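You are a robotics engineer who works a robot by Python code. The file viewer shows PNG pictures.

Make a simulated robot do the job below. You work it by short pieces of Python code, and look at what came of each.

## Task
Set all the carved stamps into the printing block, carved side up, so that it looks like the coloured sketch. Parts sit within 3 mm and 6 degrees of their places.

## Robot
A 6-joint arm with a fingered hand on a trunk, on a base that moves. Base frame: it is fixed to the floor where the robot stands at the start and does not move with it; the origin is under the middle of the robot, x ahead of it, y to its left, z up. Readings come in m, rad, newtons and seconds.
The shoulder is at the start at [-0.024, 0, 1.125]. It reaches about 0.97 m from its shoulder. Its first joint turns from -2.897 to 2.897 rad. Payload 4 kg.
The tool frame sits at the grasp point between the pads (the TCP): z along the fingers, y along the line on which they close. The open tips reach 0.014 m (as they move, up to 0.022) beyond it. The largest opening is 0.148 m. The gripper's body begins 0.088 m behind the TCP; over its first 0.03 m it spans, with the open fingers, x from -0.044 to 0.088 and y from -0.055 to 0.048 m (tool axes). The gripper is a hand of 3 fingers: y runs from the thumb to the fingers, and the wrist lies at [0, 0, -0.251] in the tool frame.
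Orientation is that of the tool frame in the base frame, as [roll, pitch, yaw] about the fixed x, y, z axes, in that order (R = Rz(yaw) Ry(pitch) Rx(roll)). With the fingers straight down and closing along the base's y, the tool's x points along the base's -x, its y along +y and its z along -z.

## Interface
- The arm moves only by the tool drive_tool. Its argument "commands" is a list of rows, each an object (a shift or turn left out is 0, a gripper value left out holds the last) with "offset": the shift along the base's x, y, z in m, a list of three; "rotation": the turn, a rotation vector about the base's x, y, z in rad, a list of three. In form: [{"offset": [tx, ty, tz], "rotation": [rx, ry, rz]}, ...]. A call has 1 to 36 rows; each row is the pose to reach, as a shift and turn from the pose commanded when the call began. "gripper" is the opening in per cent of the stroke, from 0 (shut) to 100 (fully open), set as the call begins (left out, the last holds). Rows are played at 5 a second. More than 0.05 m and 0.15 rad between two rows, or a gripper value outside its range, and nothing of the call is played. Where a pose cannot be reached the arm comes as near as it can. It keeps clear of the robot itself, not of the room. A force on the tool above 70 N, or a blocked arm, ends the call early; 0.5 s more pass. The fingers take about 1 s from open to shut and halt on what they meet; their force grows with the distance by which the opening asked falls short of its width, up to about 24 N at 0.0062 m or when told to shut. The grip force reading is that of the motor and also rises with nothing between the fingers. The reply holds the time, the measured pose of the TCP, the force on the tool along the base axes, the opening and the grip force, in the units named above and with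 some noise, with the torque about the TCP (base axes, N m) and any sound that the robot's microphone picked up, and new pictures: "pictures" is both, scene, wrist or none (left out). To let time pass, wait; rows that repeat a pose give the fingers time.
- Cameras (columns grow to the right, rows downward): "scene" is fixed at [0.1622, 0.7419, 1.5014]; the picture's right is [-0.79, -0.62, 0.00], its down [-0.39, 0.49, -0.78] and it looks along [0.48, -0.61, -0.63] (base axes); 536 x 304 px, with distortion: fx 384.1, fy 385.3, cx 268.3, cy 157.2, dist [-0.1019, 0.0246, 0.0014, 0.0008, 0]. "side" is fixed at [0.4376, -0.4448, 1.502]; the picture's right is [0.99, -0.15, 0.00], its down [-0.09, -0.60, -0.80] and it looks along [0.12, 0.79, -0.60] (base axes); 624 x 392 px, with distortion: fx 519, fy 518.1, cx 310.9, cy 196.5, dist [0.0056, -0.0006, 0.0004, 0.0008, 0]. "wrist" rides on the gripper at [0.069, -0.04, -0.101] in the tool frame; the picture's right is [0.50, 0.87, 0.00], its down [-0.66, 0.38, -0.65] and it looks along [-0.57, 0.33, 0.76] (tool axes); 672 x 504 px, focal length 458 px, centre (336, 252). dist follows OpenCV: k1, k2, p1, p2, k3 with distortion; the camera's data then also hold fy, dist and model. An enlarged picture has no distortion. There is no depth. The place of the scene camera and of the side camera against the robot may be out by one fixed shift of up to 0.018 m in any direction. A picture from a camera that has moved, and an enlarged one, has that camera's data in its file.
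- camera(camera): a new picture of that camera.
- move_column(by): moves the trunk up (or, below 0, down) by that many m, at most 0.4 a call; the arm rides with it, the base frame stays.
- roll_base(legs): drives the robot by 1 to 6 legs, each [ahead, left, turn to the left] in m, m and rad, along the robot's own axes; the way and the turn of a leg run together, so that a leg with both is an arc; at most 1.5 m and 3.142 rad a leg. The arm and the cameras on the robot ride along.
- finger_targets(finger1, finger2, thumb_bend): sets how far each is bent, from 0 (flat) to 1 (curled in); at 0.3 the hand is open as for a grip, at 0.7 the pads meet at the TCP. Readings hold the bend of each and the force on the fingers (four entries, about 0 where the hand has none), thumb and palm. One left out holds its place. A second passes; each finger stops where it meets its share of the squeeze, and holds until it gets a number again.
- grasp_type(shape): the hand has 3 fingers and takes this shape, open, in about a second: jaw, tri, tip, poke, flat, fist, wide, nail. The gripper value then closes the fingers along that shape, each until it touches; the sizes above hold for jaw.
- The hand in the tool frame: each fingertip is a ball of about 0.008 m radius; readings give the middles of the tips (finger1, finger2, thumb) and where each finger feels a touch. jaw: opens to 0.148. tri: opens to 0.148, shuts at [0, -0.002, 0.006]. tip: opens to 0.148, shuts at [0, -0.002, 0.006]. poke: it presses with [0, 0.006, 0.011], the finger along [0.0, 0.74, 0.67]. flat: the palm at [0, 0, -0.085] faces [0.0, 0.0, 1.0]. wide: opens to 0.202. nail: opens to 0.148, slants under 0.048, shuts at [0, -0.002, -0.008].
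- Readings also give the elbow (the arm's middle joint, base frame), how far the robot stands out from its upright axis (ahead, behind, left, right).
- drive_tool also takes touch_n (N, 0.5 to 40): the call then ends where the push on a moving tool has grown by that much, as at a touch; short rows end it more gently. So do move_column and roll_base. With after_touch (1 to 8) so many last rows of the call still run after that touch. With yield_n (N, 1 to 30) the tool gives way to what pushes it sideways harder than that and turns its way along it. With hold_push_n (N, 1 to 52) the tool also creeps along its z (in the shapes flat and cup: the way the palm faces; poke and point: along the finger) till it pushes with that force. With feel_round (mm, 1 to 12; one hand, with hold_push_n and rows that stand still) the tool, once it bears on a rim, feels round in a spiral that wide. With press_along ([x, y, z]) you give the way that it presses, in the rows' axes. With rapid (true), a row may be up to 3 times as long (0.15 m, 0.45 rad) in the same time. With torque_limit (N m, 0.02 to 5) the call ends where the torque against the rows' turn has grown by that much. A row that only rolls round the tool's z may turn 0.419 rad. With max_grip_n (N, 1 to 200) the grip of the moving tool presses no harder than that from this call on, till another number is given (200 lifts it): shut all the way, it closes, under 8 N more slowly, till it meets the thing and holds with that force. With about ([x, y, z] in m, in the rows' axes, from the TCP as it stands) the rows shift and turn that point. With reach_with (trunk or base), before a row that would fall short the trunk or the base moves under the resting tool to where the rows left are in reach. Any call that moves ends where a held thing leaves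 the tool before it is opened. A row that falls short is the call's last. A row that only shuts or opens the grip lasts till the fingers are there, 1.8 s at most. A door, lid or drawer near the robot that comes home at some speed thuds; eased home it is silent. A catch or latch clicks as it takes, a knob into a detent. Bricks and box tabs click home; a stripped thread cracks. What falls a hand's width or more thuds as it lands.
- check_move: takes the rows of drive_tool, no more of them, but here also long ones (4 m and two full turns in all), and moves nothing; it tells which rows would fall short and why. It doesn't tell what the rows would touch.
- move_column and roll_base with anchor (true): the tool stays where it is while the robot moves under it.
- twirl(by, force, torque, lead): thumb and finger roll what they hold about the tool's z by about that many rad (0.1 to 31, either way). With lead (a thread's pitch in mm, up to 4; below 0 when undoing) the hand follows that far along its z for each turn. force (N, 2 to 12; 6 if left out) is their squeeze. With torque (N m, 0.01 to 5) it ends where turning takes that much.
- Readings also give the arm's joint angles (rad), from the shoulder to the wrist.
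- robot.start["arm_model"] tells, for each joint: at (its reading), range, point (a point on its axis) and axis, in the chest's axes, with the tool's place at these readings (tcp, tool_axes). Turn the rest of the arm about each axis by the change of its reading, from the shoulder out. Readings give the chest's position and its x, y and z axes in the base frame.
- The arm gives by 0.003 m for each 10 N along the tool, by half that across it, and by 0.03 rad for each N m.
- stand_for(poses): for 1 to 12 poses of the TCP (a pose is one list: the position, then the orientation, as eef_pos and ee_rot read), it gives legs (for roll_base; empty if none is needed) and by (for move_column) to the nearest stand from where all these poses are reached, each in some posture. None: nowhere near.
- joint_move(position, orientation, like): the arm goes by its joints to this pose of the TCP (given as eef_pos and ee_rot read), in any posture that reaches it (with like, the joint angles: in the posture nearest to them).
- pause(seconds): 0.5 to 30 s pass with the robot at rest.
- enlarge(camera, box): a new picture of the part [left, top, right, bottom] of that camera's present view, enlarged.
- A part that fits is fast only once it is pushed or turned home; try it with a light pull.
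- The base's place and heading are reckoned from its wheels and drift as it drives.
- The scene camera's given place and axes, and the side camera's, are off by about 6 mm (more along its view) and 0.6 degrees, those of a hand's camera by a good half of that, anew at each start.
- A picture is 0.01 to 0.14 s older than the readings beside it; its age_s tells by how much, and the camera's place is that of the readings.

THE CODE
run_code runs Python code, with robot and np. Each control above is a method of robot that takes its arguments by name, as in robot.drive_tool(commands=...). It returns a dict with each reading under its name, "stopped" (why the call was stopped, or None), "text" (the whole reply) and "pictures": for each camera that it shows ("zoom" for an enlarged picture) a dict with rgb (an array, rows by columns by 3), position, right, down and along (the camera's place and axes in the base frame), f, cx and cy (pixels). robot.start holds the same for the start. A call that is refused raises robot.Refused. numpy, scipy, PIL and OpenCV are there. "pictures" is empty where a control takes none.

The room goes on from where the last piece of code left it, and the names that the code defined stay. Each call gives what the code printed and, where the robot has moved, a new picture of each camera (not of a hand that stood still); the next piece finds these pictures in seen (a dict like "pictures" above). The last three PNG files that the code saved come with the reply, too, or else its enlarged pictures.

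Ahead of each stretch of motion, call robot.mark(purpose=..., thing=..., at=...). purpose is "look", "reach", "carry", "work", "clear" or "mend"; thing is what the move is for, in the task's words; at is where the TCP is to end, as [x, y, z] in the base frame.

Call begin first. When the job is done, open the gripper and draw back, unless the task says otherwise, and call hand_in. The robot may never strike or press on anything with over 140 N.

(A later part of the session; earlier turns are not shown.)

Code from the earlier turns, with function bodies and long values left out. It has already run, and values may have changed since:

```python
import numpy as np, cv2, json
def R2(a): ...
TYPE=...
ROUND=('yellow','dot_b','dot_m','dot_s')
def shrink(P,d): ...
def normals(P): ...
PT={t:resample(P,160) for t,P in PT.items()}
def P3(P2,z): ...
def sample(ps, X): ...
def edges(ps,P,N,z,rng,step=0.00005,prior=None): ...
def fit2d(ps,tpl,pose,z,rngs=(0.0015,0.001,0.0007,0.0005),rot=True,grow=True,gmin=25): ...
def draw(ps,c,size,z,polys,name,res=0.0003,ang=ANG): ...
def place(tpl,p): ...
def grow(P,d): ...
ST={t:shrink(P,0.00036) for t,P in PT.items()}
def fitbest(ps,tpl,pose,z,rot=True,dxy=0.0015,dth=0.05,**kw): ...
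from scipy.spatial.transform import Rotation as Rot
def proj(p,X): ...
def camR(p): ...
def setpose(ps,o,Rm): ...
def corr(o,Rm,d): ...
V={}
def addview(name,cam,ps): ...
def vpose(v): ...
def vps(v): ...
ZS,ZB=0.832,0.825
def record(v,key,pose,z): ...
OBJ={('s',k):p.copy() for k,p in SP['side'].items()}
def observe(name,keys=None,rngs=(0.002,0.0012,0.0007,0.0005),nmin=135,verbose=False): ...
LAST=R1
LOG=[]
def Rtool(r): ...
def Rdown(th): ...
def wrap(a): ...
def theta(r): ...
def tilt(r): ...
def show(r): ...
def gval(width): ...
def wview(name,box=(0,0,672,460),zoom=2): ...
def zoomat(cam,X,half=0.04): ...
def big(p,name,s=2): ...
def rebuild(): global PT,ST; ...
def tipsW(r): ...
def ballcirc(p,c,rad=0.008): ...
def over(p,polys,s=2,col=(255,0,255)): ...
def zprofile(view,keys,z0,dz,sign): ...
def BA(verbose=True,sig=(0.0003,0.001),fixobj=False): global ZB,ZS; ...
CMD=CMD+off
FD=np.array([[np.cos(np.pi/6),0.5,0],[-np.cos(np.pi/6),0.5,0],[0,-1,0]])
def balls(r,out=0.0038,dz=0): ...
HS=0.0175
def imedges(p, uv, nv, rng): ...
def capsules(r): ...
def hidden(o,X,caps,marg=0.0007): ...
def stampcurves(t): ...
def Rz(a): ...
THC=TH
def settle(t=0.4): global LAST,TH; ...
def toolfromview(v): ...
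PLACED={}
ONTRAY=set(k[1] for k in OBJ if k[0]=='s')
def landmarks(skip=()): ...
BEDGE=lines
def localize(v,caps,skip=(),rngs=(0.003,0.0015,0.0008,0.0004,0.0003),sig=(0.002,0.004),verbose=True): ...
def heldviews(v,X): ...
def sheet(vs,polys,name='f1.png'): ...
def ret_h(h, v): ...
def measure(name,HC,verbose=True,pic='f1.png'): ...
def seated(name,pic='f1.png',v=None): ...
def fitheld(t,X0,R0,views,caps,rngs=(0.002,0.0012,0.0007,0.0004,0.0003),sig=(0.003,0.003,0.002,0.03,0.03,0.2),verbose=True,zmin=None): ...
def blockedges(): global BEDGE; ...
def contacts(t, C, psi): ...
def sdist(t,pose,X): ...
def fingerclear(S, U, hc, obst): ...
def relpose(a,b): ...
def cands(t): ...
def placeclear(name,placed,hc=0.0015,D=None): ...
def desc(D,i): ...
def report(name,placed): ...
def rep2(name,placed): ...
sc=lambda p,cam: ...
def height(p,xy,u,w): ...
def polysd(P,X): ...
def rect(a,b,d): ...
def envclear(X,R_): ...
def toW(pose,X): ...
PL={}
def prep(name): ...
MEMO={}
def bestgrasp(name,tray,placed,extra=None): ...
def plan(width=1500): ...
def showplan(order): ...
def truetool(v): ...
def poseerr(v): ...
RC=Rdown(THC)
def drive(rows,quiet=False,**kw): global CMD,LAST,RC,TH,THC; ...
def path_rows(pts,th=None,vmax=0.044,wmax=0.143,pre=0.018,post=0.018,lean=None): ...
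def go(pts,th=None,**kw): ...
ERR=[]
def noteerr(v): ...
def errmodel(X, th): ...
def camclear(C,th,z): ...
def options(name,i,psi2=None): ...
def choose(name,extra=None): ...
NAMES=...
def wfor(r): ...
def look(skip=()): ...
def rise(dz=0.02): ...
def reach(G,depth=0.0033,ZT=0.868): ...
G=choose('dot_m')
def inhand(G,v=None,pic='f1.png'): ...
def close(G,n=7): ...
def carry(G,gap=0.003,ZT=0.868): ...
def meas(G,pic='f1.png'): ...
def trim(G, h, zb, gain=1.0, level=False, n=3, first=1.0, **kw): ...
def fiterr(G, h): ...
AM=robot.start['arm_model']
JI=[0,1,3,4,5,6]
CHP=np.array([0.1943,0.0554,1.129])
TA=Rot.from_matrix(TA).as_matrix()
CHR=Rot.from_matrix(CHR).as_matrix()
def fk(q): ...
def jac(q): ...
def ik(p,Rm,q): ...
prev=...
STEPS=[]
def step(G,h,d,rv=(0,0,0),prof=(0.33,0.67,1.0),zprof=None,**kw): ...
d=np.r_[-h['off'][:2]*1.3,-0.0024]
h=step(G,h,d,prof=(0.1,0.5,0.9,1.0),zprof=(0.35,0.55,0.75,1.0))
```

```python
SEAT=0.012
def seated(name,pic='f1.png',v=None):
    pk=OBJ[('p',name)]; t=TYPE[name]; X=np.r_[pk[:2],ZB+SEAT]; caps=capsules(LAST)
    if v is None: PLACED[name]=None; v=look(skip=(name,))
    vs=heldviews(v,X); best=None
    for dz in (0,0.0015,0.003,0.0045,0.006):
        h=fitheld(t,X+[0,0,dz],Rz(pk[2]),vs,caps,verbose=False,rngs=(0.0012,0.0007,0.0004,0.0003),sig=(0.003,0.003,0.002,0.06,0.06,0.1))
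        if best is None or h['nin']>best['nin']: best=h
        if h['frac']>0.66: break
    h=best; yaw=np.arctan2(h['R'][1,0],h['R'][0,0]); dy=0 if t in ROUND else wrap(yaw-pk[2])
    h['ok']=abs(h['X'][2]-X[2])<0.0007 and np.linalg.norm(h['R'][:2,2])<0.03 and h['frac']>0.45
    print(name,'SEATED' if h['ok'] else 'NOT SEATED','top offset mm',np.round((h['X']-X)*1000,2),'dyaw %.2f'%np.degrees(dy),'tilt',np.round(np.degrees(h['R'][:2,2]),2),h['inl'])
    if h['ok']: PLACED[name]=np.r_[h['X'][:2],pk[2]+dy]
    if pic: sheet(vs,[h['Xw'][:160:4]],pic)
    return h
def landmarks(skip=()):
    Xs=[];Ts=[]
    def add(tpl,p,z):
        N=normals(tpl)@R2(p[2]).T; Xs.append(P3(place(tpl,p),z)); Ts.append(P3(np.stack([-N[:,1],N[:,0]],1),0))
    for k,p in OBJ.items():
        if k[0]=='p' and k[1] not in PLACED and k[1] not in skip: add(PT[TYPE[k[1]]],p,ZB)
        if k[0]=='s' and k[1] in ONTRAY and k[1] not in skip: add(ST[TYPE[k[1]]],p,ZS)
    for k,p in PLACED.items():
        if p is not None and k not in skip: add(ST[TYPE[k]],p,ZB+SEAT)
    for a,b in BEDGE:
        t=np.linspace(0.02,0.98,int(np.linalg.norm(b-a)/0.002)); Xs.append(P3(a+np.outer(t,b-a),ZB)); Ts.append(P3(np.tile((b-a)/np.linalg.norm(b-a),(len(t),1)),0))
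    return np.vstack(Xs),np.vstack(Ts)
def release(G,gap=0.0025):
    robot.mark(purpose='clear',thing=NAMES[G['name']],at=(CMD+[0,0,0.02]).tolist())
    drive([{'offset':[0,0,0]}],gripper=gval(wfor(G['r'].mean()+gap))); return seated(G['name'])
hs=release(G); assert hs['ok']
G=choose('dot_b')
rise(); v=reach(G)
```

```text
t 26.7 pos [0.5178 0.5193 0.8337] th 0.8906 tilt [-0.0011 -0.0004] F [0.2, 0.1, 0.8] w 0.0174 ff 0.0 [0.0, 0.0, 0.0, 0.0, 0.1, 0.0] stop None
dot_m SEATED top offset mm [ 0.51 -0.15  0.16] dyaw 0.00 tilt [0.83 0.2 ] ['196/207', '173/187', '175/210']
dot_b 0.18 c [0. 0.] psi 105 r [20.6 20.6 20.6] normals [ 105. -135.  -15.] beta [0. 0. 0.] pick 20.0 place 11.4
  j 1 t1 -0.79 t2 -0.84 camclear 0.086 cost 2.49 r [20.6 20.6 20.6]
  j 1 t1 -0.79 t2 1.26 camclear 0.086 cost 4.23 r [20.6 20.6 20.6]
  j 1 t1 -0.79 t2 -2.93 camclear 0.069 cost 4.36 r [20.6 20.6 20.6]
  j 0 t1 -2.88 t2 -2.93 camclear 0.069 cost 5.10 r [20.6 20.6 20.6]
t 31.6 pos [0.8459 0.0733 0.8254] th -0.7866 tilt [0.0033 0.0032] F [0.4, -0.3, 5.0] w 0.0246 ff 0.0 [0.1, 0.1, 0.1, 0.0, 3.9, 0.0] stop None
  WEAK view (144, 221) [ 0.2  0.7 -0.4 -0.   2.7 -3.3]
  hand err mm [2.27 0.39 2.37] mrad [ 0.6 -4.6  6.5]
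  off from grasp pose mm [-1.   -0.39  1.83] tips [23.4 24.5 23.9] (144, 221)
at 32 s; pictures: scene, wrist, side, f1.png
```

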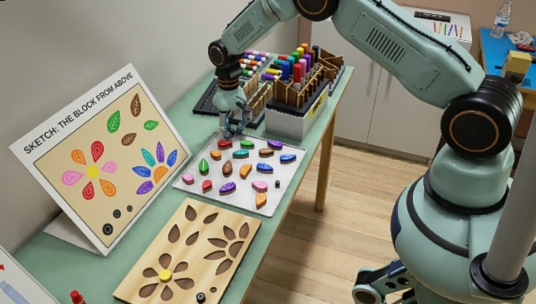

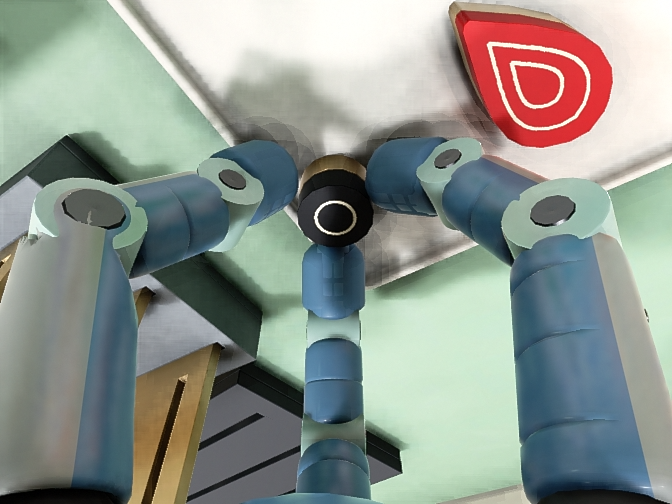

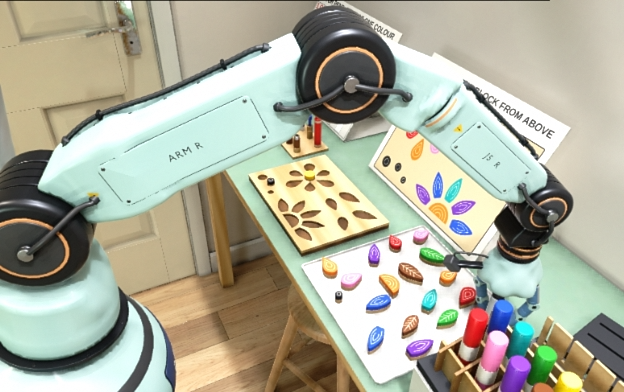

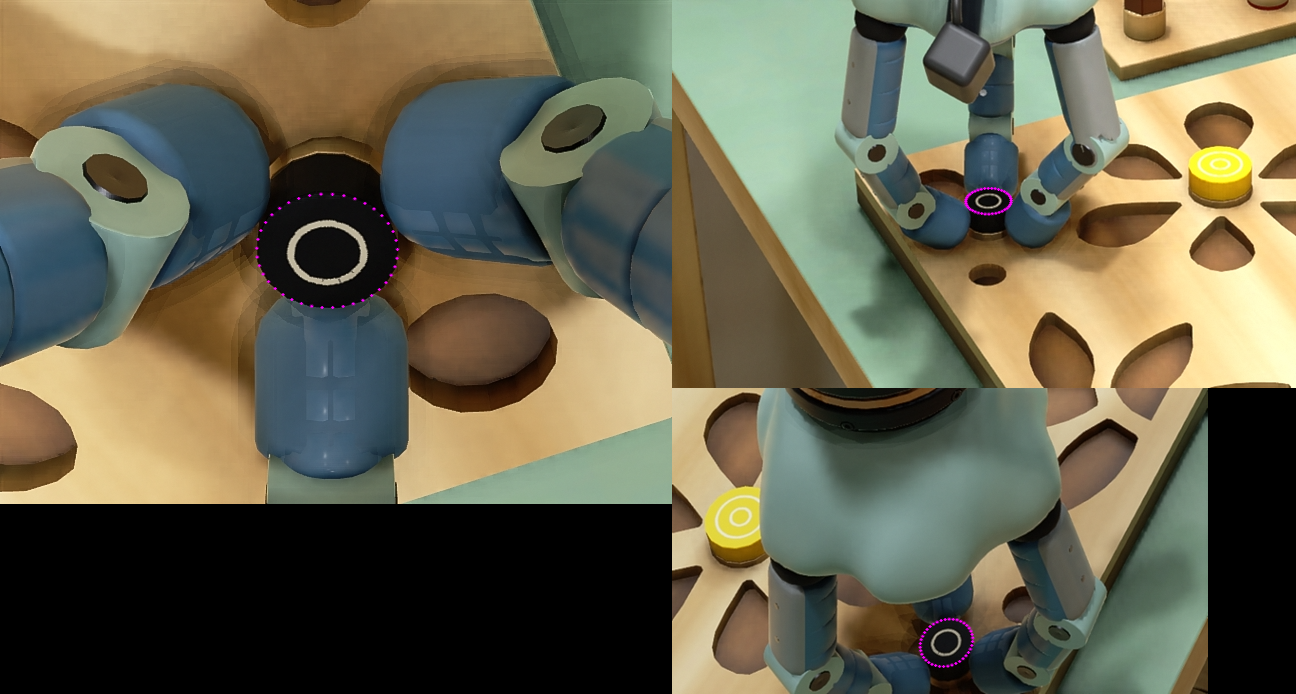

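```python
ERR.pop()
r=drive([{'offset':[0.0009,0.0004,0.0011]}]*2)
h=close(G); print(LAST['text'].split('joint')[0][-330:])
```

```text
t 32.1 pos [0.8457 0.0741 0.8243] th -0.7866 tilt [0.0018 0.0018] F [0.5, 1.0, 1.0] w 0.0246 ff 0.0 [0.0, 0.1, 0.1, 0.1, 1.2, 0.0] stop None
t 33.2 pos [0.8457 0.0742 0.8241] th -0.7856 tilt [0.0032 0.0018] F [0.8, -0.8, -0.1] w 0.0192 ff 7.1 [6.1, 5.8, 0.1, 0.0, 6.1, 0.0] stop None
  tips [20.3 21.9 19.6] z [5.2 4.9 6.6]
  WEAK view (139, 159) [-0.3  0.4  0.4 -0.4 -0.4  0.3]
  hand err mm [0.91 0.37 0.22] mrad [ 1.6 -4.1 -0.1]
  in hand: moved mm [-1.6  -0.2   0.65] yaw 0.00 tilt [ 0.13 -0.92] tool [-0.03 -0.24  2.83] ['186/210', '0/0', '91/172']
 0.61]
torque: [-0.01, 0.01, 0.03]
width: 0.0192
finger_force: 7.1
shape: jaw
bend: [0.66, 0.65, 0.65]
finger forces: [6.1, 5.8, 0.1, 0.0, 6.1, 0.0]
fingertips: [[0.0139, 0.0089, 0.0052], [-0.016, 0.0084, 0.0049], [-0.0001, -0.0158, 0.0066]]
touch: [[0.0098, 0.0049, 0.0053], [-0.0104, 0.0058, 0.0051], [-0.0007, -0.011, 0.0062]]
at 33 s; pictures: scene, wrist, side, f1.png
```

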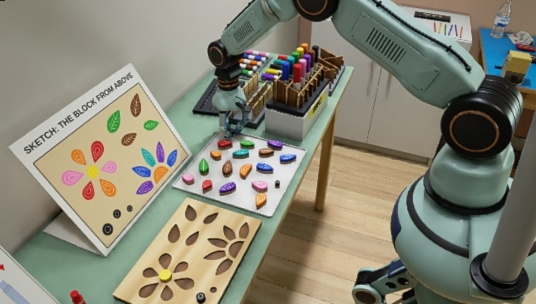

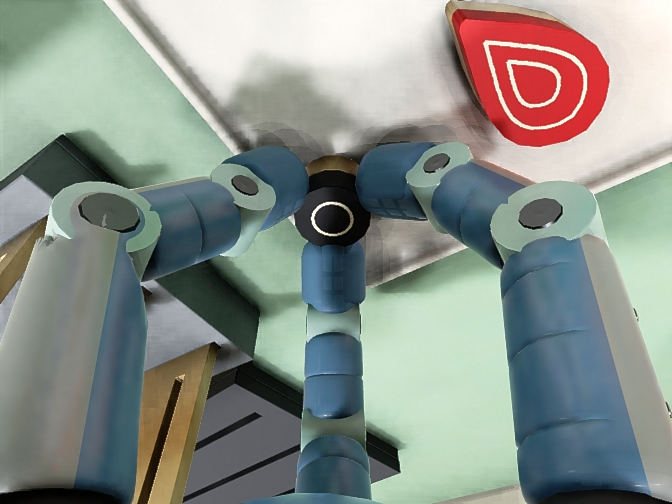

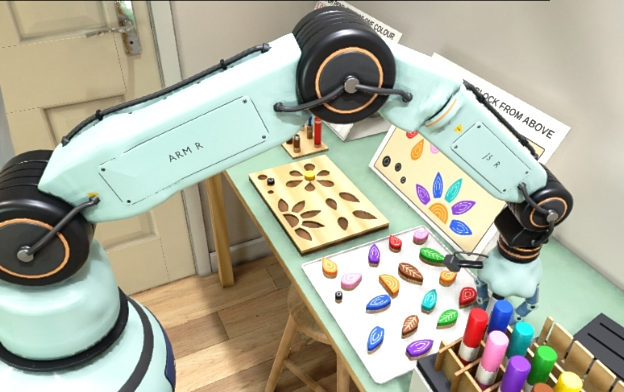

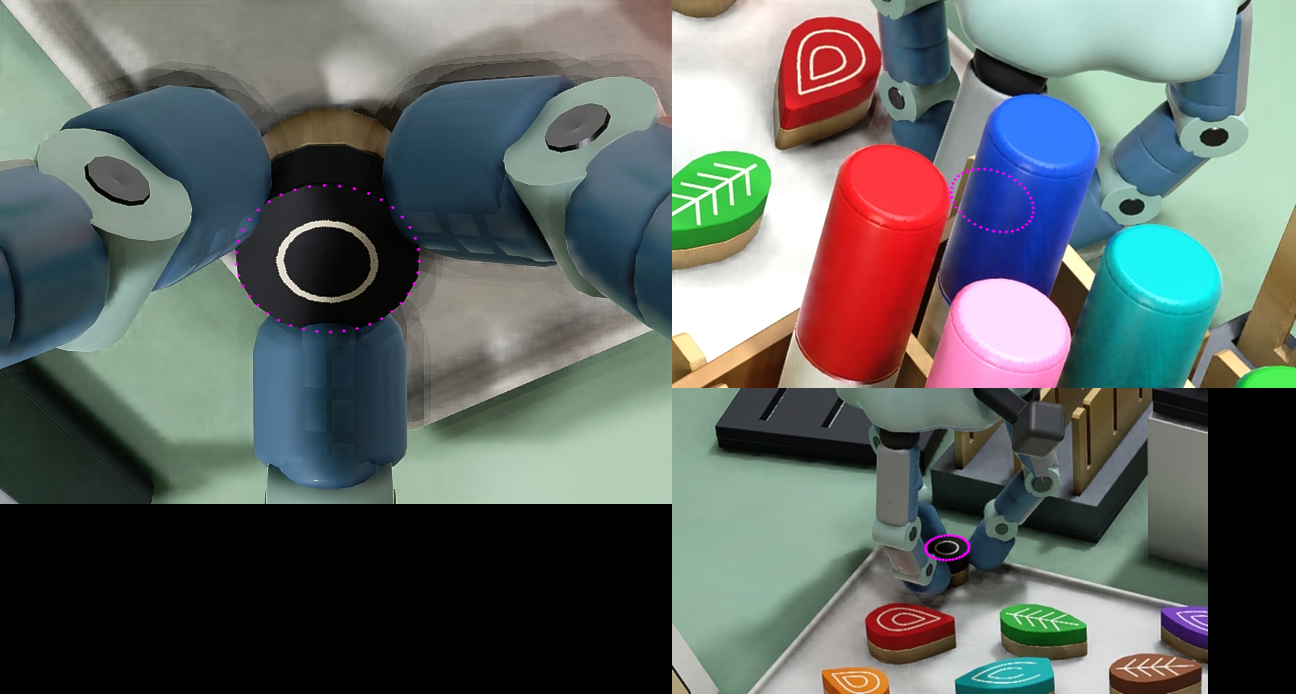

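```python
for k in('petR_b','leafG_s','dot_s'):
    X=np.r_[OBJ[('s',k)][:2],ZS]; hh=fitheld(TYPE[k],X,Rz(OBJ[('s',k)][2]),[zoomat('side',X),zoomat('scene',X)],capsules(LAST),verbose=False); print(k,np.round((hh['X']-X)*1000,2),hh['inl'])
h=carry(G)
def wait(t=0.5):
    global LAST
    LAST=robot.pause(seconds=t); return LAST
wait(0.6); h=meas(G)
```

```text
petR_b [0.07 0.06 0.11] ['210/225', '223/303']
leafG_s [-0.05 -0.01  0.07] ['268/276', '246/296']
dot_s [-0.    0.15 -0.06] ['278/288', '276/290']
t 37.5 pos [0.4997 0.5487 0.8413] th -0.8326 tilt [ 0.0001 -0.004 ] F [-0.7, -0.7, -0.9] w 0.0187 ff 6.9 [5.9, 5.1, 0.0, 0.0, 5.7, 0.0] stop None
  tips [20.5 21.9 19.6] z [6.7 4.9 6.6]
  OFF mm [-0.38 -1.14  3.58] dyaw 0.00 tilt [0.23 0.46] zrange [3.5 3.7] slip [ 0.05  0.42 -0.07] ['181/209', '141/187', '0/0'] (867, 1025) tool-cmd [ 0.3  -2.29  1.02]
  hand err mm [ 0.3  -2.29  1.02] mrad [-3.  -2.8  4.2]
  OFF mm [-0.36 -1.23  3.58] dyaw 0.00 tilt [0.32 0.66] zrange [3.4 3.7] slip [ 0.06 -0.01 -0.12] ['180/209', '136/182', '0/0'] (873, 1022) tool-cmd [ 0.28 -2.31  1.13]
at 38 s; pictures: scene, wrist, side, f1.png
```

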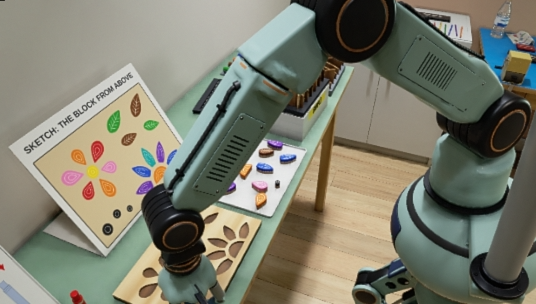

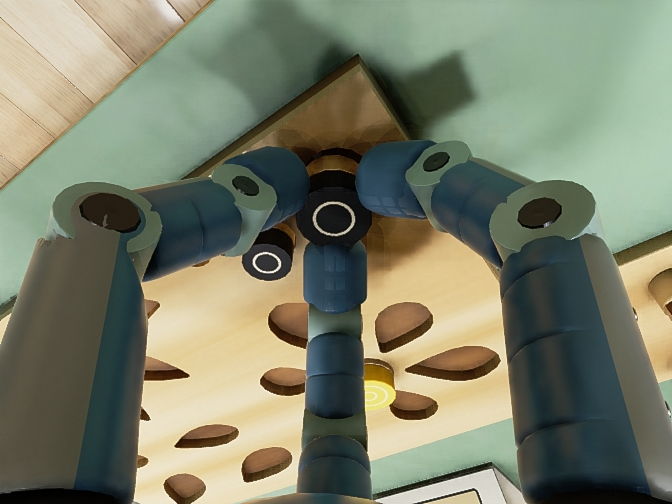

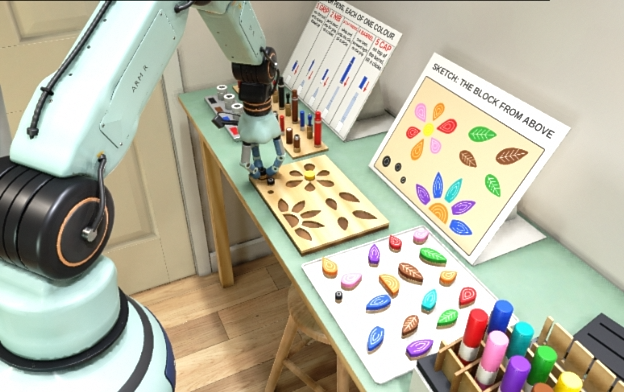

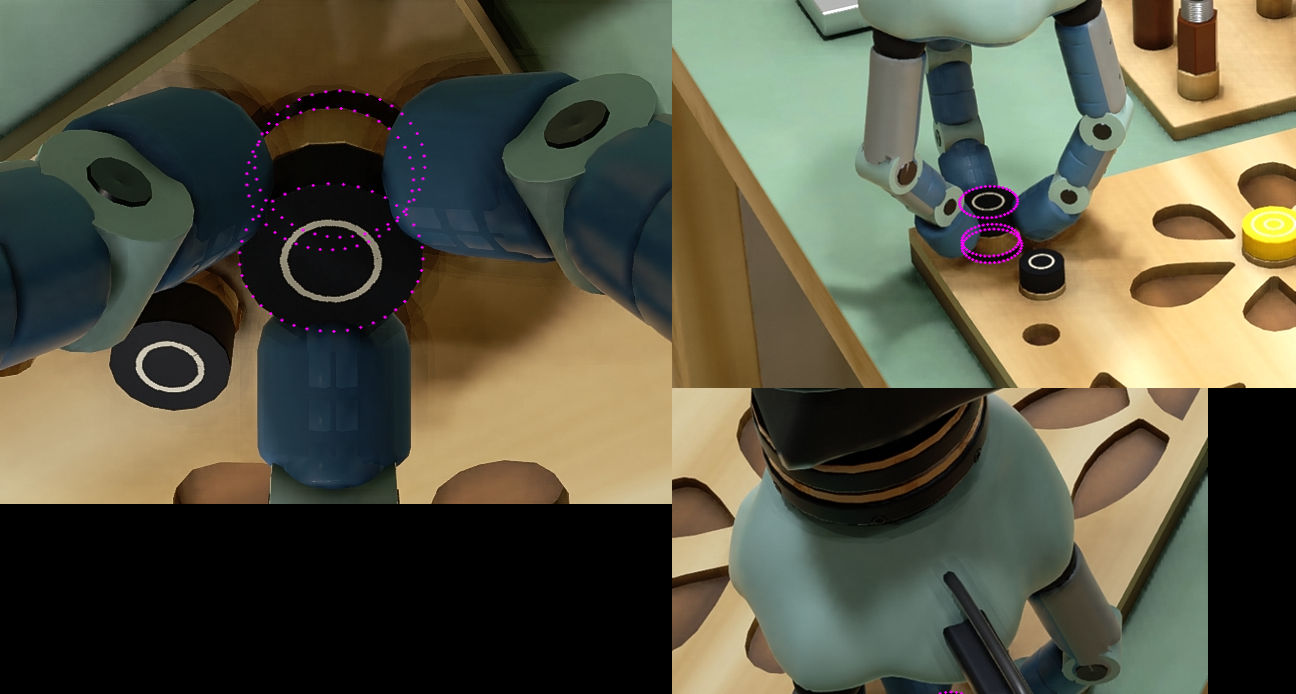

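```python
def step(G,h,d,rv=(0,0,0),prof=(0.33,0.67,1.0),zprof=None,**kw):
    d=np.array(d,float); rv=np.array(rv,float); B=h['X']-h['R'][:,2]*HS; arm=h['tool']-B; dr=Rot.from_rotvec(rv).apply(arm)-arm
    r=drive([{'offset':(d*[f,f,g]+dr*f).tolist(),'rotation':(rv*f).tolist()} for f,g in zip(prof,zprof or prof)],**kw)
    h2=meas(G); got=h2['tool']-h['tool']
    print('  asked',np.round((d+dr)*1000,2),'got',np.round(got*1000,2),'fit %.2f'%fiterr(G,h2))
    STEPS.append((d+dr,got,r['contact_force'],CMD.copy(),h2['tool']-CMD)); return h2
def isin(h): return h['zr'][1]<-0.0005 and h['off'][2]<-0.0009
def rvfor(h,tl=0.017):
    rv=np.array([0,0,-h['dyaw']]) if abs(h['dyaw'])>0.002 else np.zeros(3); t=np.cross(h['R'][:,2],[0,0,1.0])
    return rv+(t if np.linalg.norm(t)>tl else 0)
def insert(G,h,zb=-0.0019,tries=2):
    h=step(G,h,np.r_[-h['off'][:2],zb-h['off'][2]],rvfor(h),prof=(0.5,0.9,1,1,1),zprof=(0.25,0.5,0.68,0.84,1))
    for i in range(tries):
        if isin(h): break
        o=h['off'][:2]; n=np.linalg.norm(o); Fz=LAST['contact_force'][2]
        d=np.r_[-o*(1+min(0.0004/max(n,1e-6),0.6)),-0.0003 if Fz>2.5 else -0.001]
        h=step(G,h,d,rvfor(h,1.0)*1.2,prof=(0.3,0.7,1.0,1.0),zprof=(0.3,0.5,0.8,1.0))
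    print('IN' if isin(h) else 'NOT IN'); return h
h=insert(G,h)
if isin(h): hs=release(G)
```

```text
t 39.5 pos [0.4998 0.5511 0.8369] th -0.8326 tilt [ 0.0001 -0.004 ] F [-0.4, -1.8, 2.0] w 0.0187 ff 6.7 [5.6, 5.9, 0.0, 0.1, 6.9, 0.0] stop None
  OFF mm [0.03 0.74 0.01] dyaw 0.00 tilt [ 0.54 -0.11] zrange [-0.1  0.1] slip [-0.41 -0.51  0.55] ['150/176', '94/120', '0/0'] (852, 1003) tool-cmd [ 0.8 -1.3  2.5]
  asked [ 0.36  1.23 -5.48] got [ 0.87  2.25 -4.12] fit 0.74
t 40.5 pos [0.5003 0.5501 0.8347] th -0.8326 tilt [ 0.0001 -0.004 ] F [-0.2, -0.1, 0.9] w 0.0186 ff 7.8 [6.1, 5.7, 0.0, 0.1, 6.3, 0.0] stop None
  OFF mm [ 0.11 -0.11 -2.47] dyaw 0.00 tilt [0.91 0.05] zrange [-2.6 -2.3] slip [ 0.12  0.05 -0.25] ['140/170', '104/134', '0/0'] (789, 935) tool-cmd [ 0.92 -1.01  1.27]
  asked [-0.05 -1.14 -1.  ] got [ 0.07 -0.85 -2.23] fit 0.16
IN
t 41.2 pos [0.5004 0.5501 0.8346] th -0.8326 tilt [ 0.0001 -0.004 ] F [1.1, 0.2, 0.2] w 0.0225 ff 0.0 [0.3, 0.2, 0.0, 0.0, 0.1, 0.0] stop None
dot_b NOT SEATED top offset mm [ 0.57 -0.3   2.6 ] dyaw 0.00 tilt [ 1.59 -0.14] ['177/209', '150/184', '0/0']
at 41 s; pictures: scene, wrist, side, f1.png
```

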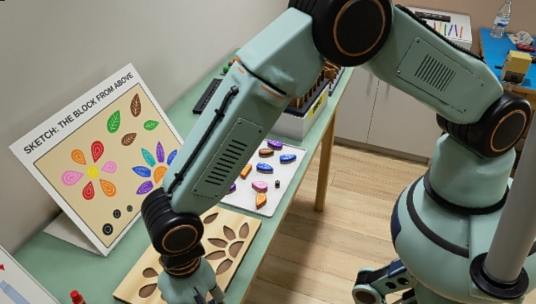

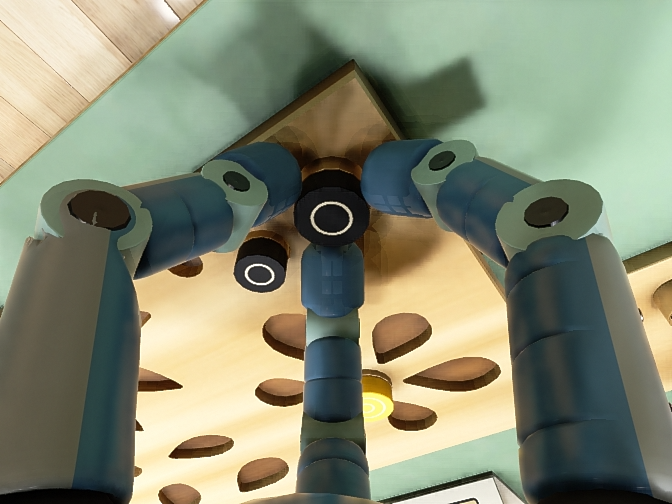

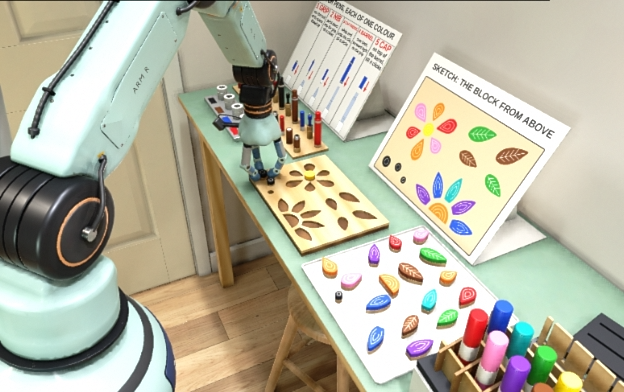

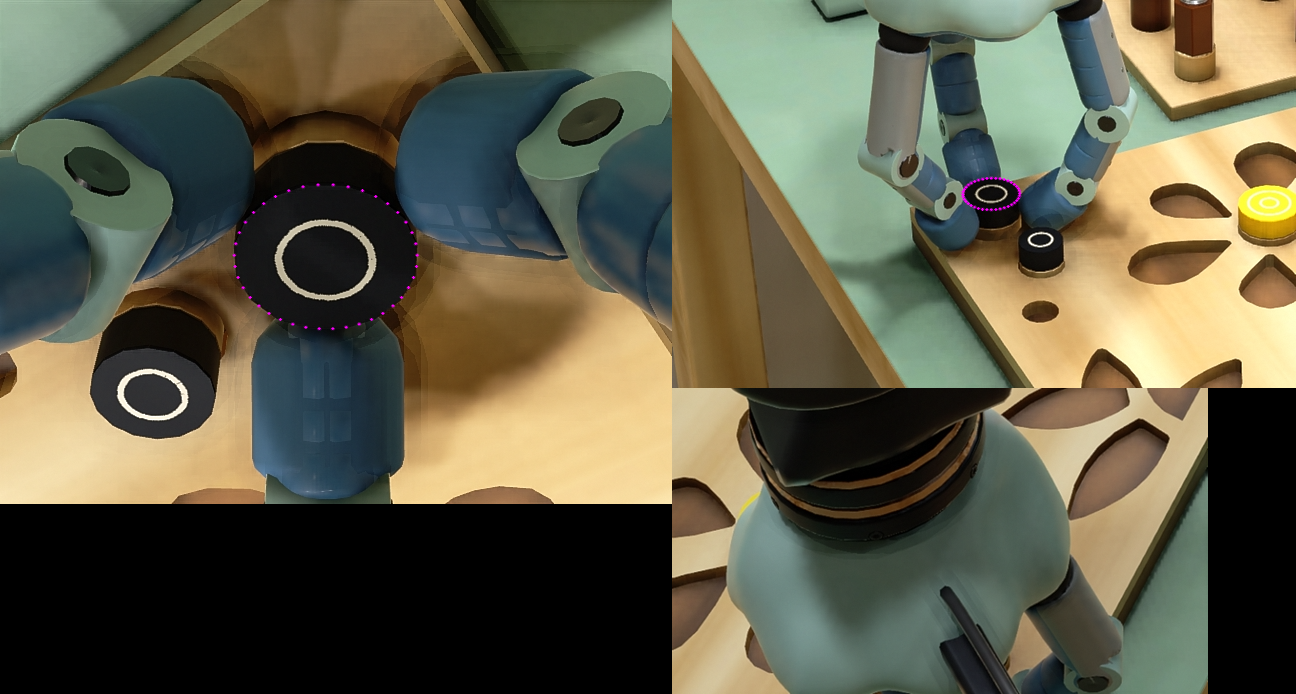

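```python
hs=seated('dot_b'); print(LAST['text'].split('joint')[0][-330:])
```

```text
dot_b NOT SEATED top offset mm [ 0.56 -0.31  2.61] dyaw 0.00 tilt [ 1.55 -0.12] ['177/208', '150/184', '0/0']
]
ee_rot: [-3.139, 0.003, 2.309]
contact_force: [1.1, 0.2, 0.2]
mean force: [0.03, -0.23, 0.07]
torque: [-0.01, -0.02, 0.02]
width: 0.0225
finger_force: 0.0
shape: jaw
bend: [0.64, 0.64, 0.64]
finger forces: [0.3, 0.2, 0.0, 0.0, 0.1, 0.0]
fingertips: [[0.016, 0.0092, 0.0058], [-0.0178, 0.0102, 0.0064], [0.0002, -0.019, 0.0056]]
at 41 s; pictures: f1.png
```

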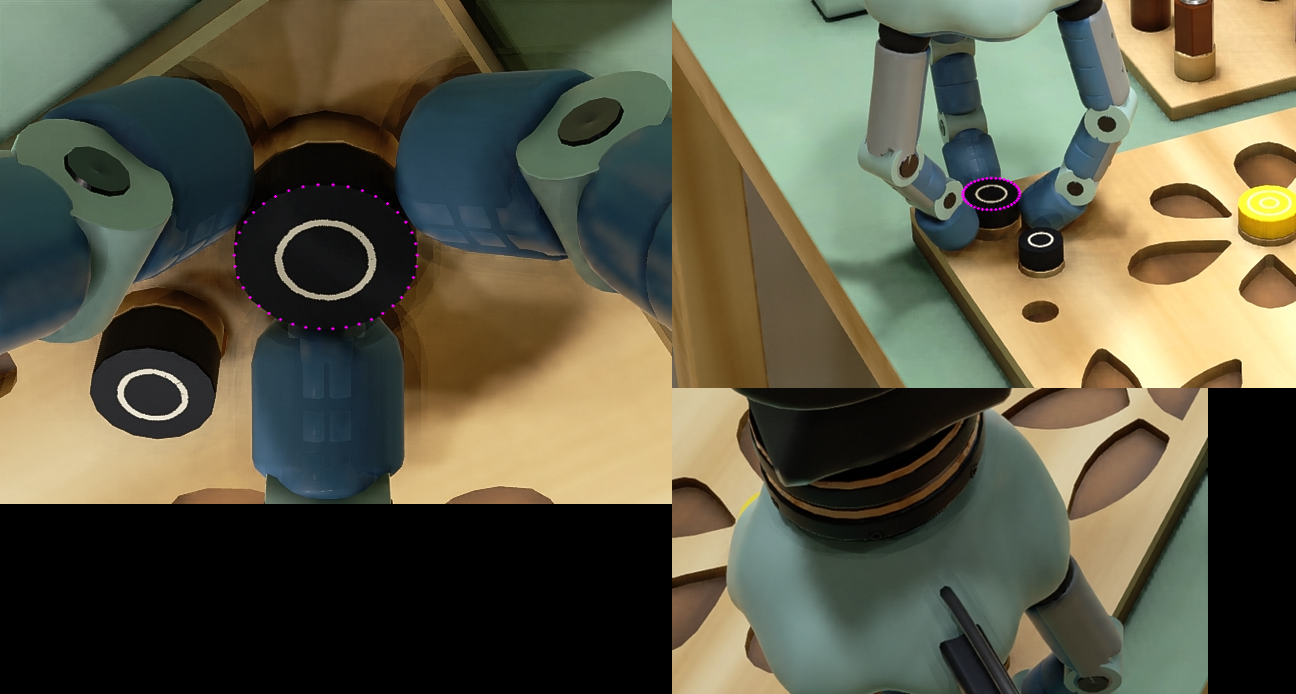

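```python
hs=release(G,gap=0.0045)
```

```text
t 42.1 pos [0.5004 0.5501 0.8346] th -0.8326 tilt [ 0.0001 -0.004 ] F [0.6, 0.3, -0.8] w 0.0259 ff 0.1 [0.0, 0.1, 0.0, 0.0, 0.0, 0.1] stop None
dot_b SEATED top offset mm [ 0.08 -0.14  0.13] dyaw 0.00 tilt [0.29 0.43] ['196/213', '157/188', '0/0']
at 42 s; pictures: scene, wrist, side, f1.png
```

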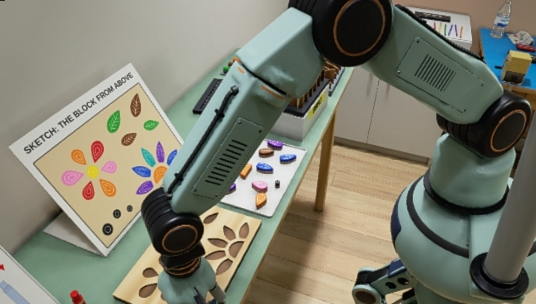

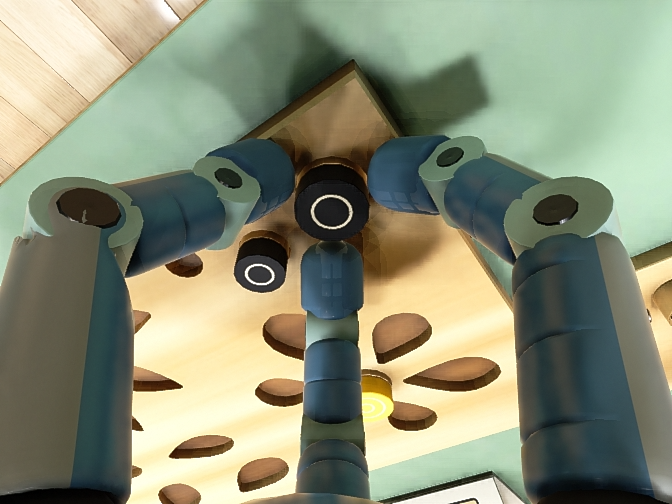

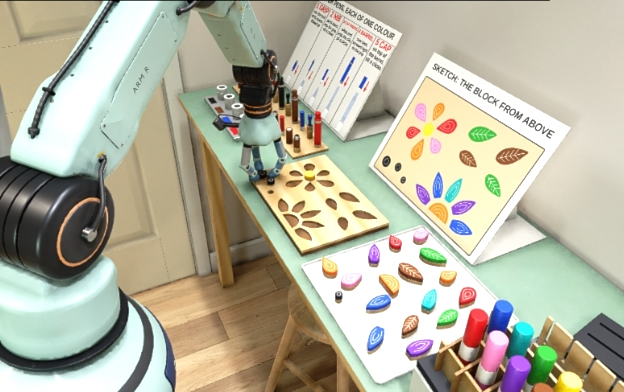

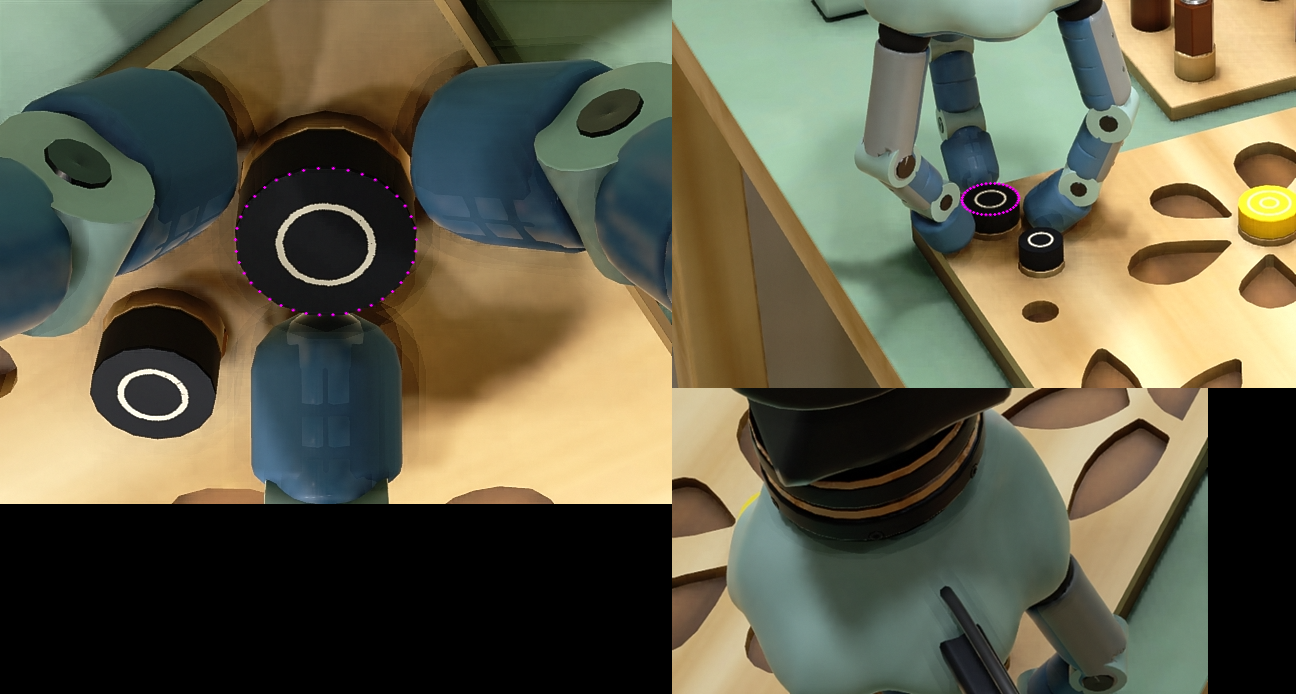

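```python
for r in LOG:
    if r.get('touch') is not None and r['finger_force']<2: print(r['time_s'],r['eef_pos'],r['contact_force'],r['fingertips'],r['touch'],r['finger forces'])
for s in STEPS: print([np.round(np.array(x)*1000,2) for x in s[:2]])
for e in ERR: print(e[0],round(e[1],2),np.round(e[2]*1000,2),np.round(e[3]*1000,1))
```

```text
5.5 [0.6137, 0.1364, 0.8213] [0.6, 0.6, 2.1] [[0.0207, 0.0123, 0.0057], [-0.0214, 0.012, 0.006], [0.0001, -0.025, 0.0061]] [[0.0269, 0.0098, 0.0121], None, None] [0.7, 0.0, 0.0, 0.0, 0.0, 0.0]
6.1 [0.6116, 0.134, 0.8233] [0.5, 0.1, 0.2] [[0.0207, 0.0123, 0.0057], [-0.0214, 0.012, 0.006], [0.0001, -0.025, 0.0061]] [[0.0236, 0.0085, 0.0136], None, None] [0.8, 0.1, 0.0, 0.0, 0.0, 0.0]
31.6 [0.8459, 0.0733, 0.8254] [0.4, -0.3, 5.0] [[0.0172, 0.0095, 0.0058], [-0.0181, 0.0101, 0.0058], [-0.0005, -0.0201, 0.0061]] [None, None, [-0.0049, -0.0217, 0.0149]] [0.1, 0.1, 0.1, 0.0, 3.9, 0.0]
32.1 [0.8457, 0.0741, 0.8243] [0.5, 1.0, 1.0] [[0.0172, 0.0095, 0.0058], [-0.0181, 0.0101, 0.0058], [-0.0005, -0.0201, 0.0061]] [None, None, [-0.005, -0.022, 0.0158]] [0.0, 0.1, 0.1, 0.1, 1.2, 0.0]
[array([-0.45, -0.35, -0.3 ]), array([-1.4 ,  0.27, -1.62])]
[array([ 0.67, -1.24, -2.4 ]), array([ 0.75, -1.  , -2.63])]
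[array([ 0.36,  1.23, -5.48]), array([ 0.87,  2.25, -4.12])]
[array([-0.05, -1.14, -1.  ]), array([ 0.07, -0.85, -2.23])]
[0.6131 0.136  0.8206] 0.3 [2.32 1.62 1.56] [ 0.  -0.2 -0. ]
[0.6116 0.1332 0.8238] 0.3 [1.59 1.13 0.83] [ 1.2 -0.3 -0.1]
[0.6069 0.5291 0.8402] 0.9 [0.15 0.06 1.97] [ 5.2  1.4 -1.8]
[0.6087 0.5289 0.8366] 0.9 [0.79 0.2  2.16] [ 5.6  1.5 -2.1]
[0.6082 0.5288 0.8324] 0.9 [0.59 0.54 2.37] [ 5.6  1.3 -2.1]
[0.6372 0.2521 0.8232] 0.21 [3.27 0.09 0.28] [4.7 1.  1.5]
[0.6372 0.2521 0.8232] 0.21 [3.3  0.12 0.48] [5.1 0.2 1.6]
[0.5176 0.5194 0.8375] 0.89 [-0.05 -1.55  0.97] [ 1.9  0.6 -0.6]
[0.8466 0.0737 0.8252] -0.79 [0.91 0.37 0.22] [ 1.6 -4.1 -0.1]
[0.5012 0.5507 0.8409] -0.84 [ 0.3  -2.29  1.02] [-3.  -2.8  4.2]
at 42 s; pictures: none, as the robot has not moved
```

```python
GAP=0.0042; MEMO.clear()
for k in ONTRAY: prep(k)
c,ORDER=plan(400); print(c); showplan(ORDER)
```

```text
32.74242815463557
leafB_s  1.46 c [-5. -2.] psi 78 r [22.7 22.9 23.1] normals [  84. -146.  -70.] beta [ 6. 16. 28.] pick 1.9 place 20.0 env 55 cor 0.9
leafG_b  0.92 c [-6.5 -1.5] psi 72 r [25.1 26.6 25.6] normals [  82. -156.  -70.] beta [10. 12. 22.] pick 5.9 place 12.7 env 29 cor 0.7
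ray3     0.77 c [-6.5  0. ] psi 60 r [22.9 23.6 22.9] normals [  81. -180.  -81.] beta [21.  0. 21.] pick 9.0 place 20.0 env 90 cor 0.2
petO_s   0.32 c [-2.5 -0.5] psi 69 r [21.8 22.  21.5] normals [  68. -166.  -64.] beta [ 1.  5. 13.] pick 3.1 place 9.7 env 61 cor 0.8
leafG_s  0.75 c [-6.5  1. ] psi 51 r [22.9 22.7 22.5] normals [ 72. 160. -84.] beta [21. 11. 15.] pick 5.5 place 7.5 env 43 cor 1.3
dot_s    0.00 c [0. 0.] psi 12 r [16. 16. 16.] normals [  12.  132. -108.] beta [0. 0. 0.] pick 4.4 place 4.9 env 104 cor 1.3
ray4     1.78 c [0. 0.] psi 60 r [21.5 30.1 21.5] normals [  74. -180.  -74.] beta [14.  0. 14.] pick 20.0 place 4.9 env 12 cor 0.2
leafB_b  0.92 c [-6.5 -1.5] psi 72 r [25.1 26.6 25.6] normals [  82. -156.  -70.] beta [10. 12. 22.] pick 6.4 place 6.8 env 82 cor 0.7
petR_s   0.08 c [-3.  0.] psi 60 r [21.6 21.8 21.6] normals [  66. -179.  -66.] beta [6. 1. 6.] pick 3.6 place 13.2 env 44 cor 1.3
petP_b   3.65 c [-14.   0.] psi 60 r [26.2 14.5 26.2] normals [  81. -180.  -81.] beta [21.  0. 21.] pick 1.2 place 1.7 env 21 cor 1.3
petP_s   0.08 c [-3.  0.] psi 60 r [21.6 21.8 21.6] normals [  66. -179.  -66.] beta [6. 1. 6.] pick 20.0 place 13.1 env 37 cor 1.3
half     2.25 c [-7. -1.] psi 42 r [31.7 13.3 31.7] normals [  37. -180.  -74.] beta [ 5. 18.  4.] pick 12.7 place 3.7 env 135 cor 0.4
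ray2     4.65 c [13.  1.] psi 27 r [19.2 32.9 19.3] normals [ 56. 106. -73.] beta [29. 41. 20.] pick 20.0 place 3.6 env 120 cor 1.3
ray1     4.51 c [10. -3.] psi 30 r [24.2 38.1 15.8] normals [ 51. 115. -75.] beta [21. 35. 15.] pick 20.0 place 2.4 env 113 cor 1.6
ray5     4.81 c [11.  0.] psi 90 r [18.5 35.  20.8] normals [  74. -110.  -58.] beta [16. 40. 28.] pick 20.0 place 3.1 env 53 cor 0.7
petO_b   2.85 c [-15.   0.] psi 60 r [26.3 13.5 26.3] normals [  83. -180.  -83.] beta [23.  0. 23.] pick 20.0 place 2.3 env 72 cor 1.3
petR_b   2.95 c [-15.   0.] psi 60 r [26.3 13.5 26.3] normals [  83. -180.  -83.] beta [23.  0. 23.] pick 20.0 place 2.2 env 46 cor 1.3
at 42 s; pictures: none, as the robot has not moved
```

```python
def status():
    for k in sorted(ONTRAY):
        c,i,a,b=bestgrasp(k,ONTRAY,set(PLACED)); print('%-8s now %.2f free %.2f pick %.1f place %.1f rim %.0f'%(k,c,bestgrasp(k,set(),set(PLACED))[0],a,b,PL[k]['rim'][i]*1000),desc(PL[k],i))
status()
```

```text
dot_s    now 0.00 free 0.00 pick 4.4 place 4.9 rim 13 c [0. 0.] psi 12 r [16. 16. 16.] normals [  12.  132. -108.] beta [0. 0. 0.]
half     now 0.74 free 0.73 pick 3.7 place 20.0 rim 94 c [4. 0.] psi 60 r [24.1 23.7 24.1] normals [  39. -180.  -39.] beta [21.  0. 21.]
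leafB_b  now 0.92 free 0.92 pick 6.4 place 20.0 rim 77 c [-6.5 -1.5] psi 72 r [25.1 26.6 25.6] normals [  82. -156.  -70.] beta [10. 12. 22.]
leafB_s  now 1.46 free 0.75 pick 1.9 place 20.0 rim 44 c [-5. -2.] psi 78 r [22.7 22.9 23.1] normals [  84. -146.  -70.] beta [ 6. 16. 28.]
leafG_b  now 0.92 free 0.92 pick 7.8 place 20.0 rim 17 c [-6.5  1.5] psi 48 r [25.6 26.6 25.1] normals [ 70. 156. -82.] beta [22. 12. 10.]
leafG_s  now 1.87 free 0.75 pick 3.5 place 20.0 rim 27 c [-1. -3.] psi 90 r [23.3 23.4 23.2] normals [  86. -126.  -64.] beta [ 4. 24. 34.]
petO_b   now 1.44 free 0.17 pick 1.7 place 2.6 rim 19 c [-3.5  1.5] psi 45 r [23.5 24.1 24.3] normals [ 66. 160. -78.] beta [21.  5.  3.]
petO_s   now 2.02 free 0.08 pick 2.3 place 5.4 rim 34 c [-8.  3.] psi 81 r [18.5 17.5 29.1] normals [  96. -167.  -58.] beta [15.  8. 19.]
petP_b   now 0.17 free 0.17 pick 8.6 place 17.9 rim 29 c [-4.5  0. ] psi 57 r [24.  24.  23.6] normals [ 66. 175. -70.] beta [9. 2. 7.]
petP_s   now 0.38 free 0.08 pick 2.4 place 9.6 rim 9 c [-2.5 -0.5] psi 69 r [21.8 22.  21.5] normals [  68. -166.  -64.] beta [ 1.  5. 13.]
petR_b   now 0.17 free 0.17 pick 12.3 place 17.9 rim 19 c [-4.5  0. ] psi 57 r [24.  24.  23.6] normals [ 66. 175. -70.] beta [9. 2. 7.]
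petR_s   now 0.08 free 0.08 pick 3.6 place 13.2 rim 19 c [-3.  0.] psi 60 r [21.6 21.8 21.6] normals [  66. -179.  -66.] beta [6. 1. 6.]
ray1     now 0.77 free 0.77 pick 6.4 place 20.0 rim 24 c [-6.5  0. ] psi 60 r [22.9 23.6 22.9] normals [  81. -180.  -81.] beta [21.  0. 21.]
ray2     now 1.48 free 0.77 pick 2.7 place 20.0 rim 68 c [-6.5  1.5] psi 48 r [23.5 24.  22.9] normals [ 76. 173. -86.] beta [28.  5. 14.]
ray3     now 1.20 free 0.77 pick 3.7 place 20.0 rim 71 c [-7.  -1.5] psi 69 r [23.3 23.3 23. ] normals [  85. -178.  -78.] beta [16.  7. 27.]
ray4     now 2.22 free 1.10 pick 2.6 place 20.0 rim 1 c [ 9. -1.] psi 57 r [19.6 39.1 17.5] normals [  64. -180.  -70.] beta [7. 3. 7.]
ray5     now 0.77 free 0.77 pick 20.0 place 20.0 rim 17 c [-6.5  0. ] psi 60 r [22.9 23.6 22.9] normals [  81. -180.  -81.] beta [21.  0. 21.]
at 42 s; pictures: none, as the robot has not moved
```

```python
ERR=[ERR[i] for i in(0,2,5,7,9)]; ERR[0]=(ERR[0][0],ERR[0][1],np.array([2.3,1.4,1.0])*1e-3,ERR[0][3]); ERR.append((np.array([0.8457,0.0733,0.8241]),-0.79,np.array([2.27,0.39,0.4])*1e-3,np.array([1.0,-4.3,2])*1e-3))
EXC=[np.array([0.55,0.1,0.2])*1e-3,np.array([0.93,0.64,1.06])*1e-3,np.array([0.51,1.02,0.4])*1e-3]
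_choose=choose
def choose(name,extra=None):
    G=_choose(name,extra); D=PL[name]; a=min([D['pick'][k][G['i']] for k in D['pick'] if k in ONTRAY]+[0.02]); G['gap']=GAP+np.clip((a-0.002)/2,0,0.002); return G
def reach(G,depth=0.0035,ZT=0.868,width=None):
    tgt=np.r_[G['C1'],ZS-depth+0.006]; e,a=errmodel(tgt,G['t1']); G['tgt']=tgt; c=tgt-e
    robot.mark(purpose='reach',thing=NAMES[G['name']],at=tgt.tolist())
    go([[*CMD[:2],max(ZT,CMD[2])],[*c[:2],ZT],c],th=G['t1']-a[2],gripper=gval(width or wfor(G['r'].mean()+G['gap'])),pre=0.003)
    v=look(); 
    if abs(LAST['contact_force'][2])<2: noteerr(v)
    o,Rt=truetool(v); G['off']=o-tgt; print('  off from grasp pose mm',np.round((o-tgt)*1000,2),'tips',np.round((np.array(LAST['fingertips'])*FD).sum(1)*1000+3.8,1),v['inl'])
    return v
def inhand(G,v=None,pic='f1.png'):
    name=G['name']; v=v or look(skip=(name,)); sp=OBJ[('s',name)]; o,Rt=truetool(v)
    X0=np.r_[sp[:2]+(o[:2]-G['C1'])*0.9,ZS+0.0005]; vs=heldviews(v,X0); caps=capsules(LAST); best=None
    for dx,dy,da in[(0,0,0),(0,0,1),(0,0,-1),(1,0,0),(-1,0,0),(0,1,0),(0,-1,0),(0,0,2),(0,0,-2)]:
        h=fitheld(TYPE[name],X0+np.array([dx,dy,0])*0.0015,Rz(sp[2]+da*0.06),vs,caps,verbose=False,zmin=0)
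        if best is None or h['nin']>best['nin']: best=h
        if best['frac']>0.66: break
    h=best; h['HC']=ret_h(h,v); h['v']=v; G['HC']=h['HC']; G['HT']=dict(X=(h['X']-o)@Rt,R=Rt.T@h['R'])
    print('  in hand: moved mm',np.round((h['X']-np.r_[sp[:2],ZS])*1000,2),'yaw %.2f'%np.degrees(wrap(np.arctan2(h['R'][1,0],h['R'][0,0])-sp[2])),'tilt',np.round(np.degrees(h['R'][:2,2]),2),'tool',np.round(G['HT']['X']*1000,2),h['inl'])
    if pic: sheet(vs,[h['Xw'][:160:4]],pic)
    return h
def insert(G,h,zb=-0.0021,tries=2):
    ex=np.mean(EXC,0)*0.9; d=np.r_[-h['off'][:2],zb-h['off'][2]]-ex*[1,1,0.5]
    h=step(G,h,d,rvfor(h),prof=(0.5,0.9,1,1,1),zprof=(0.25,0.5,0.68,0.84,1)); x=STEPS[-1][1]-STEPS[-1][0]; EXC.append(np.r_[x[:2],x[2] if isin(h) else 0.0004])
    return slide(G,h,tries)
def slide(G,h,tries=2):
    for i in range(tries):
        if isin(h): break
        o=h['off'][:2]; n=np.linalg.norm(o); Fz=LAST['contact_force'][2]
        d=np.r_[-o*(1+min(0.0003/max(n,1e-6),0.5)),-0.0003 if Fz>2.5 else -0.001]
        h=step(G,h,d,rvfor(h,1.0)*1.2,prof=(0.3,0.7,1.0,1.0),zprof=(0.3,0.5,0.8,1.0))
    print('IN' if isin(h) else 'NOT IN'); return h
def release(G,gap=0.0047):
    robot.mark(purpose='clear',thing=NAMES[G['name']],at=(CMD+[0,0,0.02]).tolist())
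    drive([{'offset':[0,0,0]}],gripper=gval(LAST['width']+2*gap-0.001)); return seated(G['name'])
G=choose('petR_s'); rise(); v=reach(G)
assert np.linalg.norm(G['off'][:2])<0.0022 and -0.0015<G['off'][2]<0.0015
h=close(G); assert h['frac']>0.45
h=carry(G)
```

```text
petR_s 0.08 c [-3.  0.] psi 60 r [21.6 21.8 21.6] normals [  66. -179.  -66.] beta [6. 1. 6.] pick 3.6 place 13.2
  j 1 t1 0.25 t2 -2.24 camclear 0.044 cost 3.92 r [21.6 21.6 21.8]
t 46.1 pos [0.7378 0.2808 0.8259] th 0.2406 tilt [-0.0011 -0.004 ] F [0.2, -0.2, 0.0] w 0.0308 ff 0.1 [0.0, 0.0, 0.0, 0.0, 0.0, 0.0] stop None
  hand err mm [1.8  0.82 2.53] mrad [-1.8 -0.5 -4.9]
  off from grasp pose mm [-0.71  0.31  1.83] tips [26.  26.6 26.9] (417, 502)
Traceback (most recent call last):
  File "code53", line 41, in <module>
    assert np.linalg.norm(G['off'][:2])<0.0022 and -0.0015<G['off'][2]<0.0015
           ^^^^^^^^^^^^^^^^^^^^^^^^^^^^^^^^^^^^^^^^^^^^^^^^^^^^^^^^^^^^^^^^^^
AssertionError
at 46 s; pictures: scene, wrist, side, 339_zoom.png, 340_zoom.png, 341_zoom.png
```

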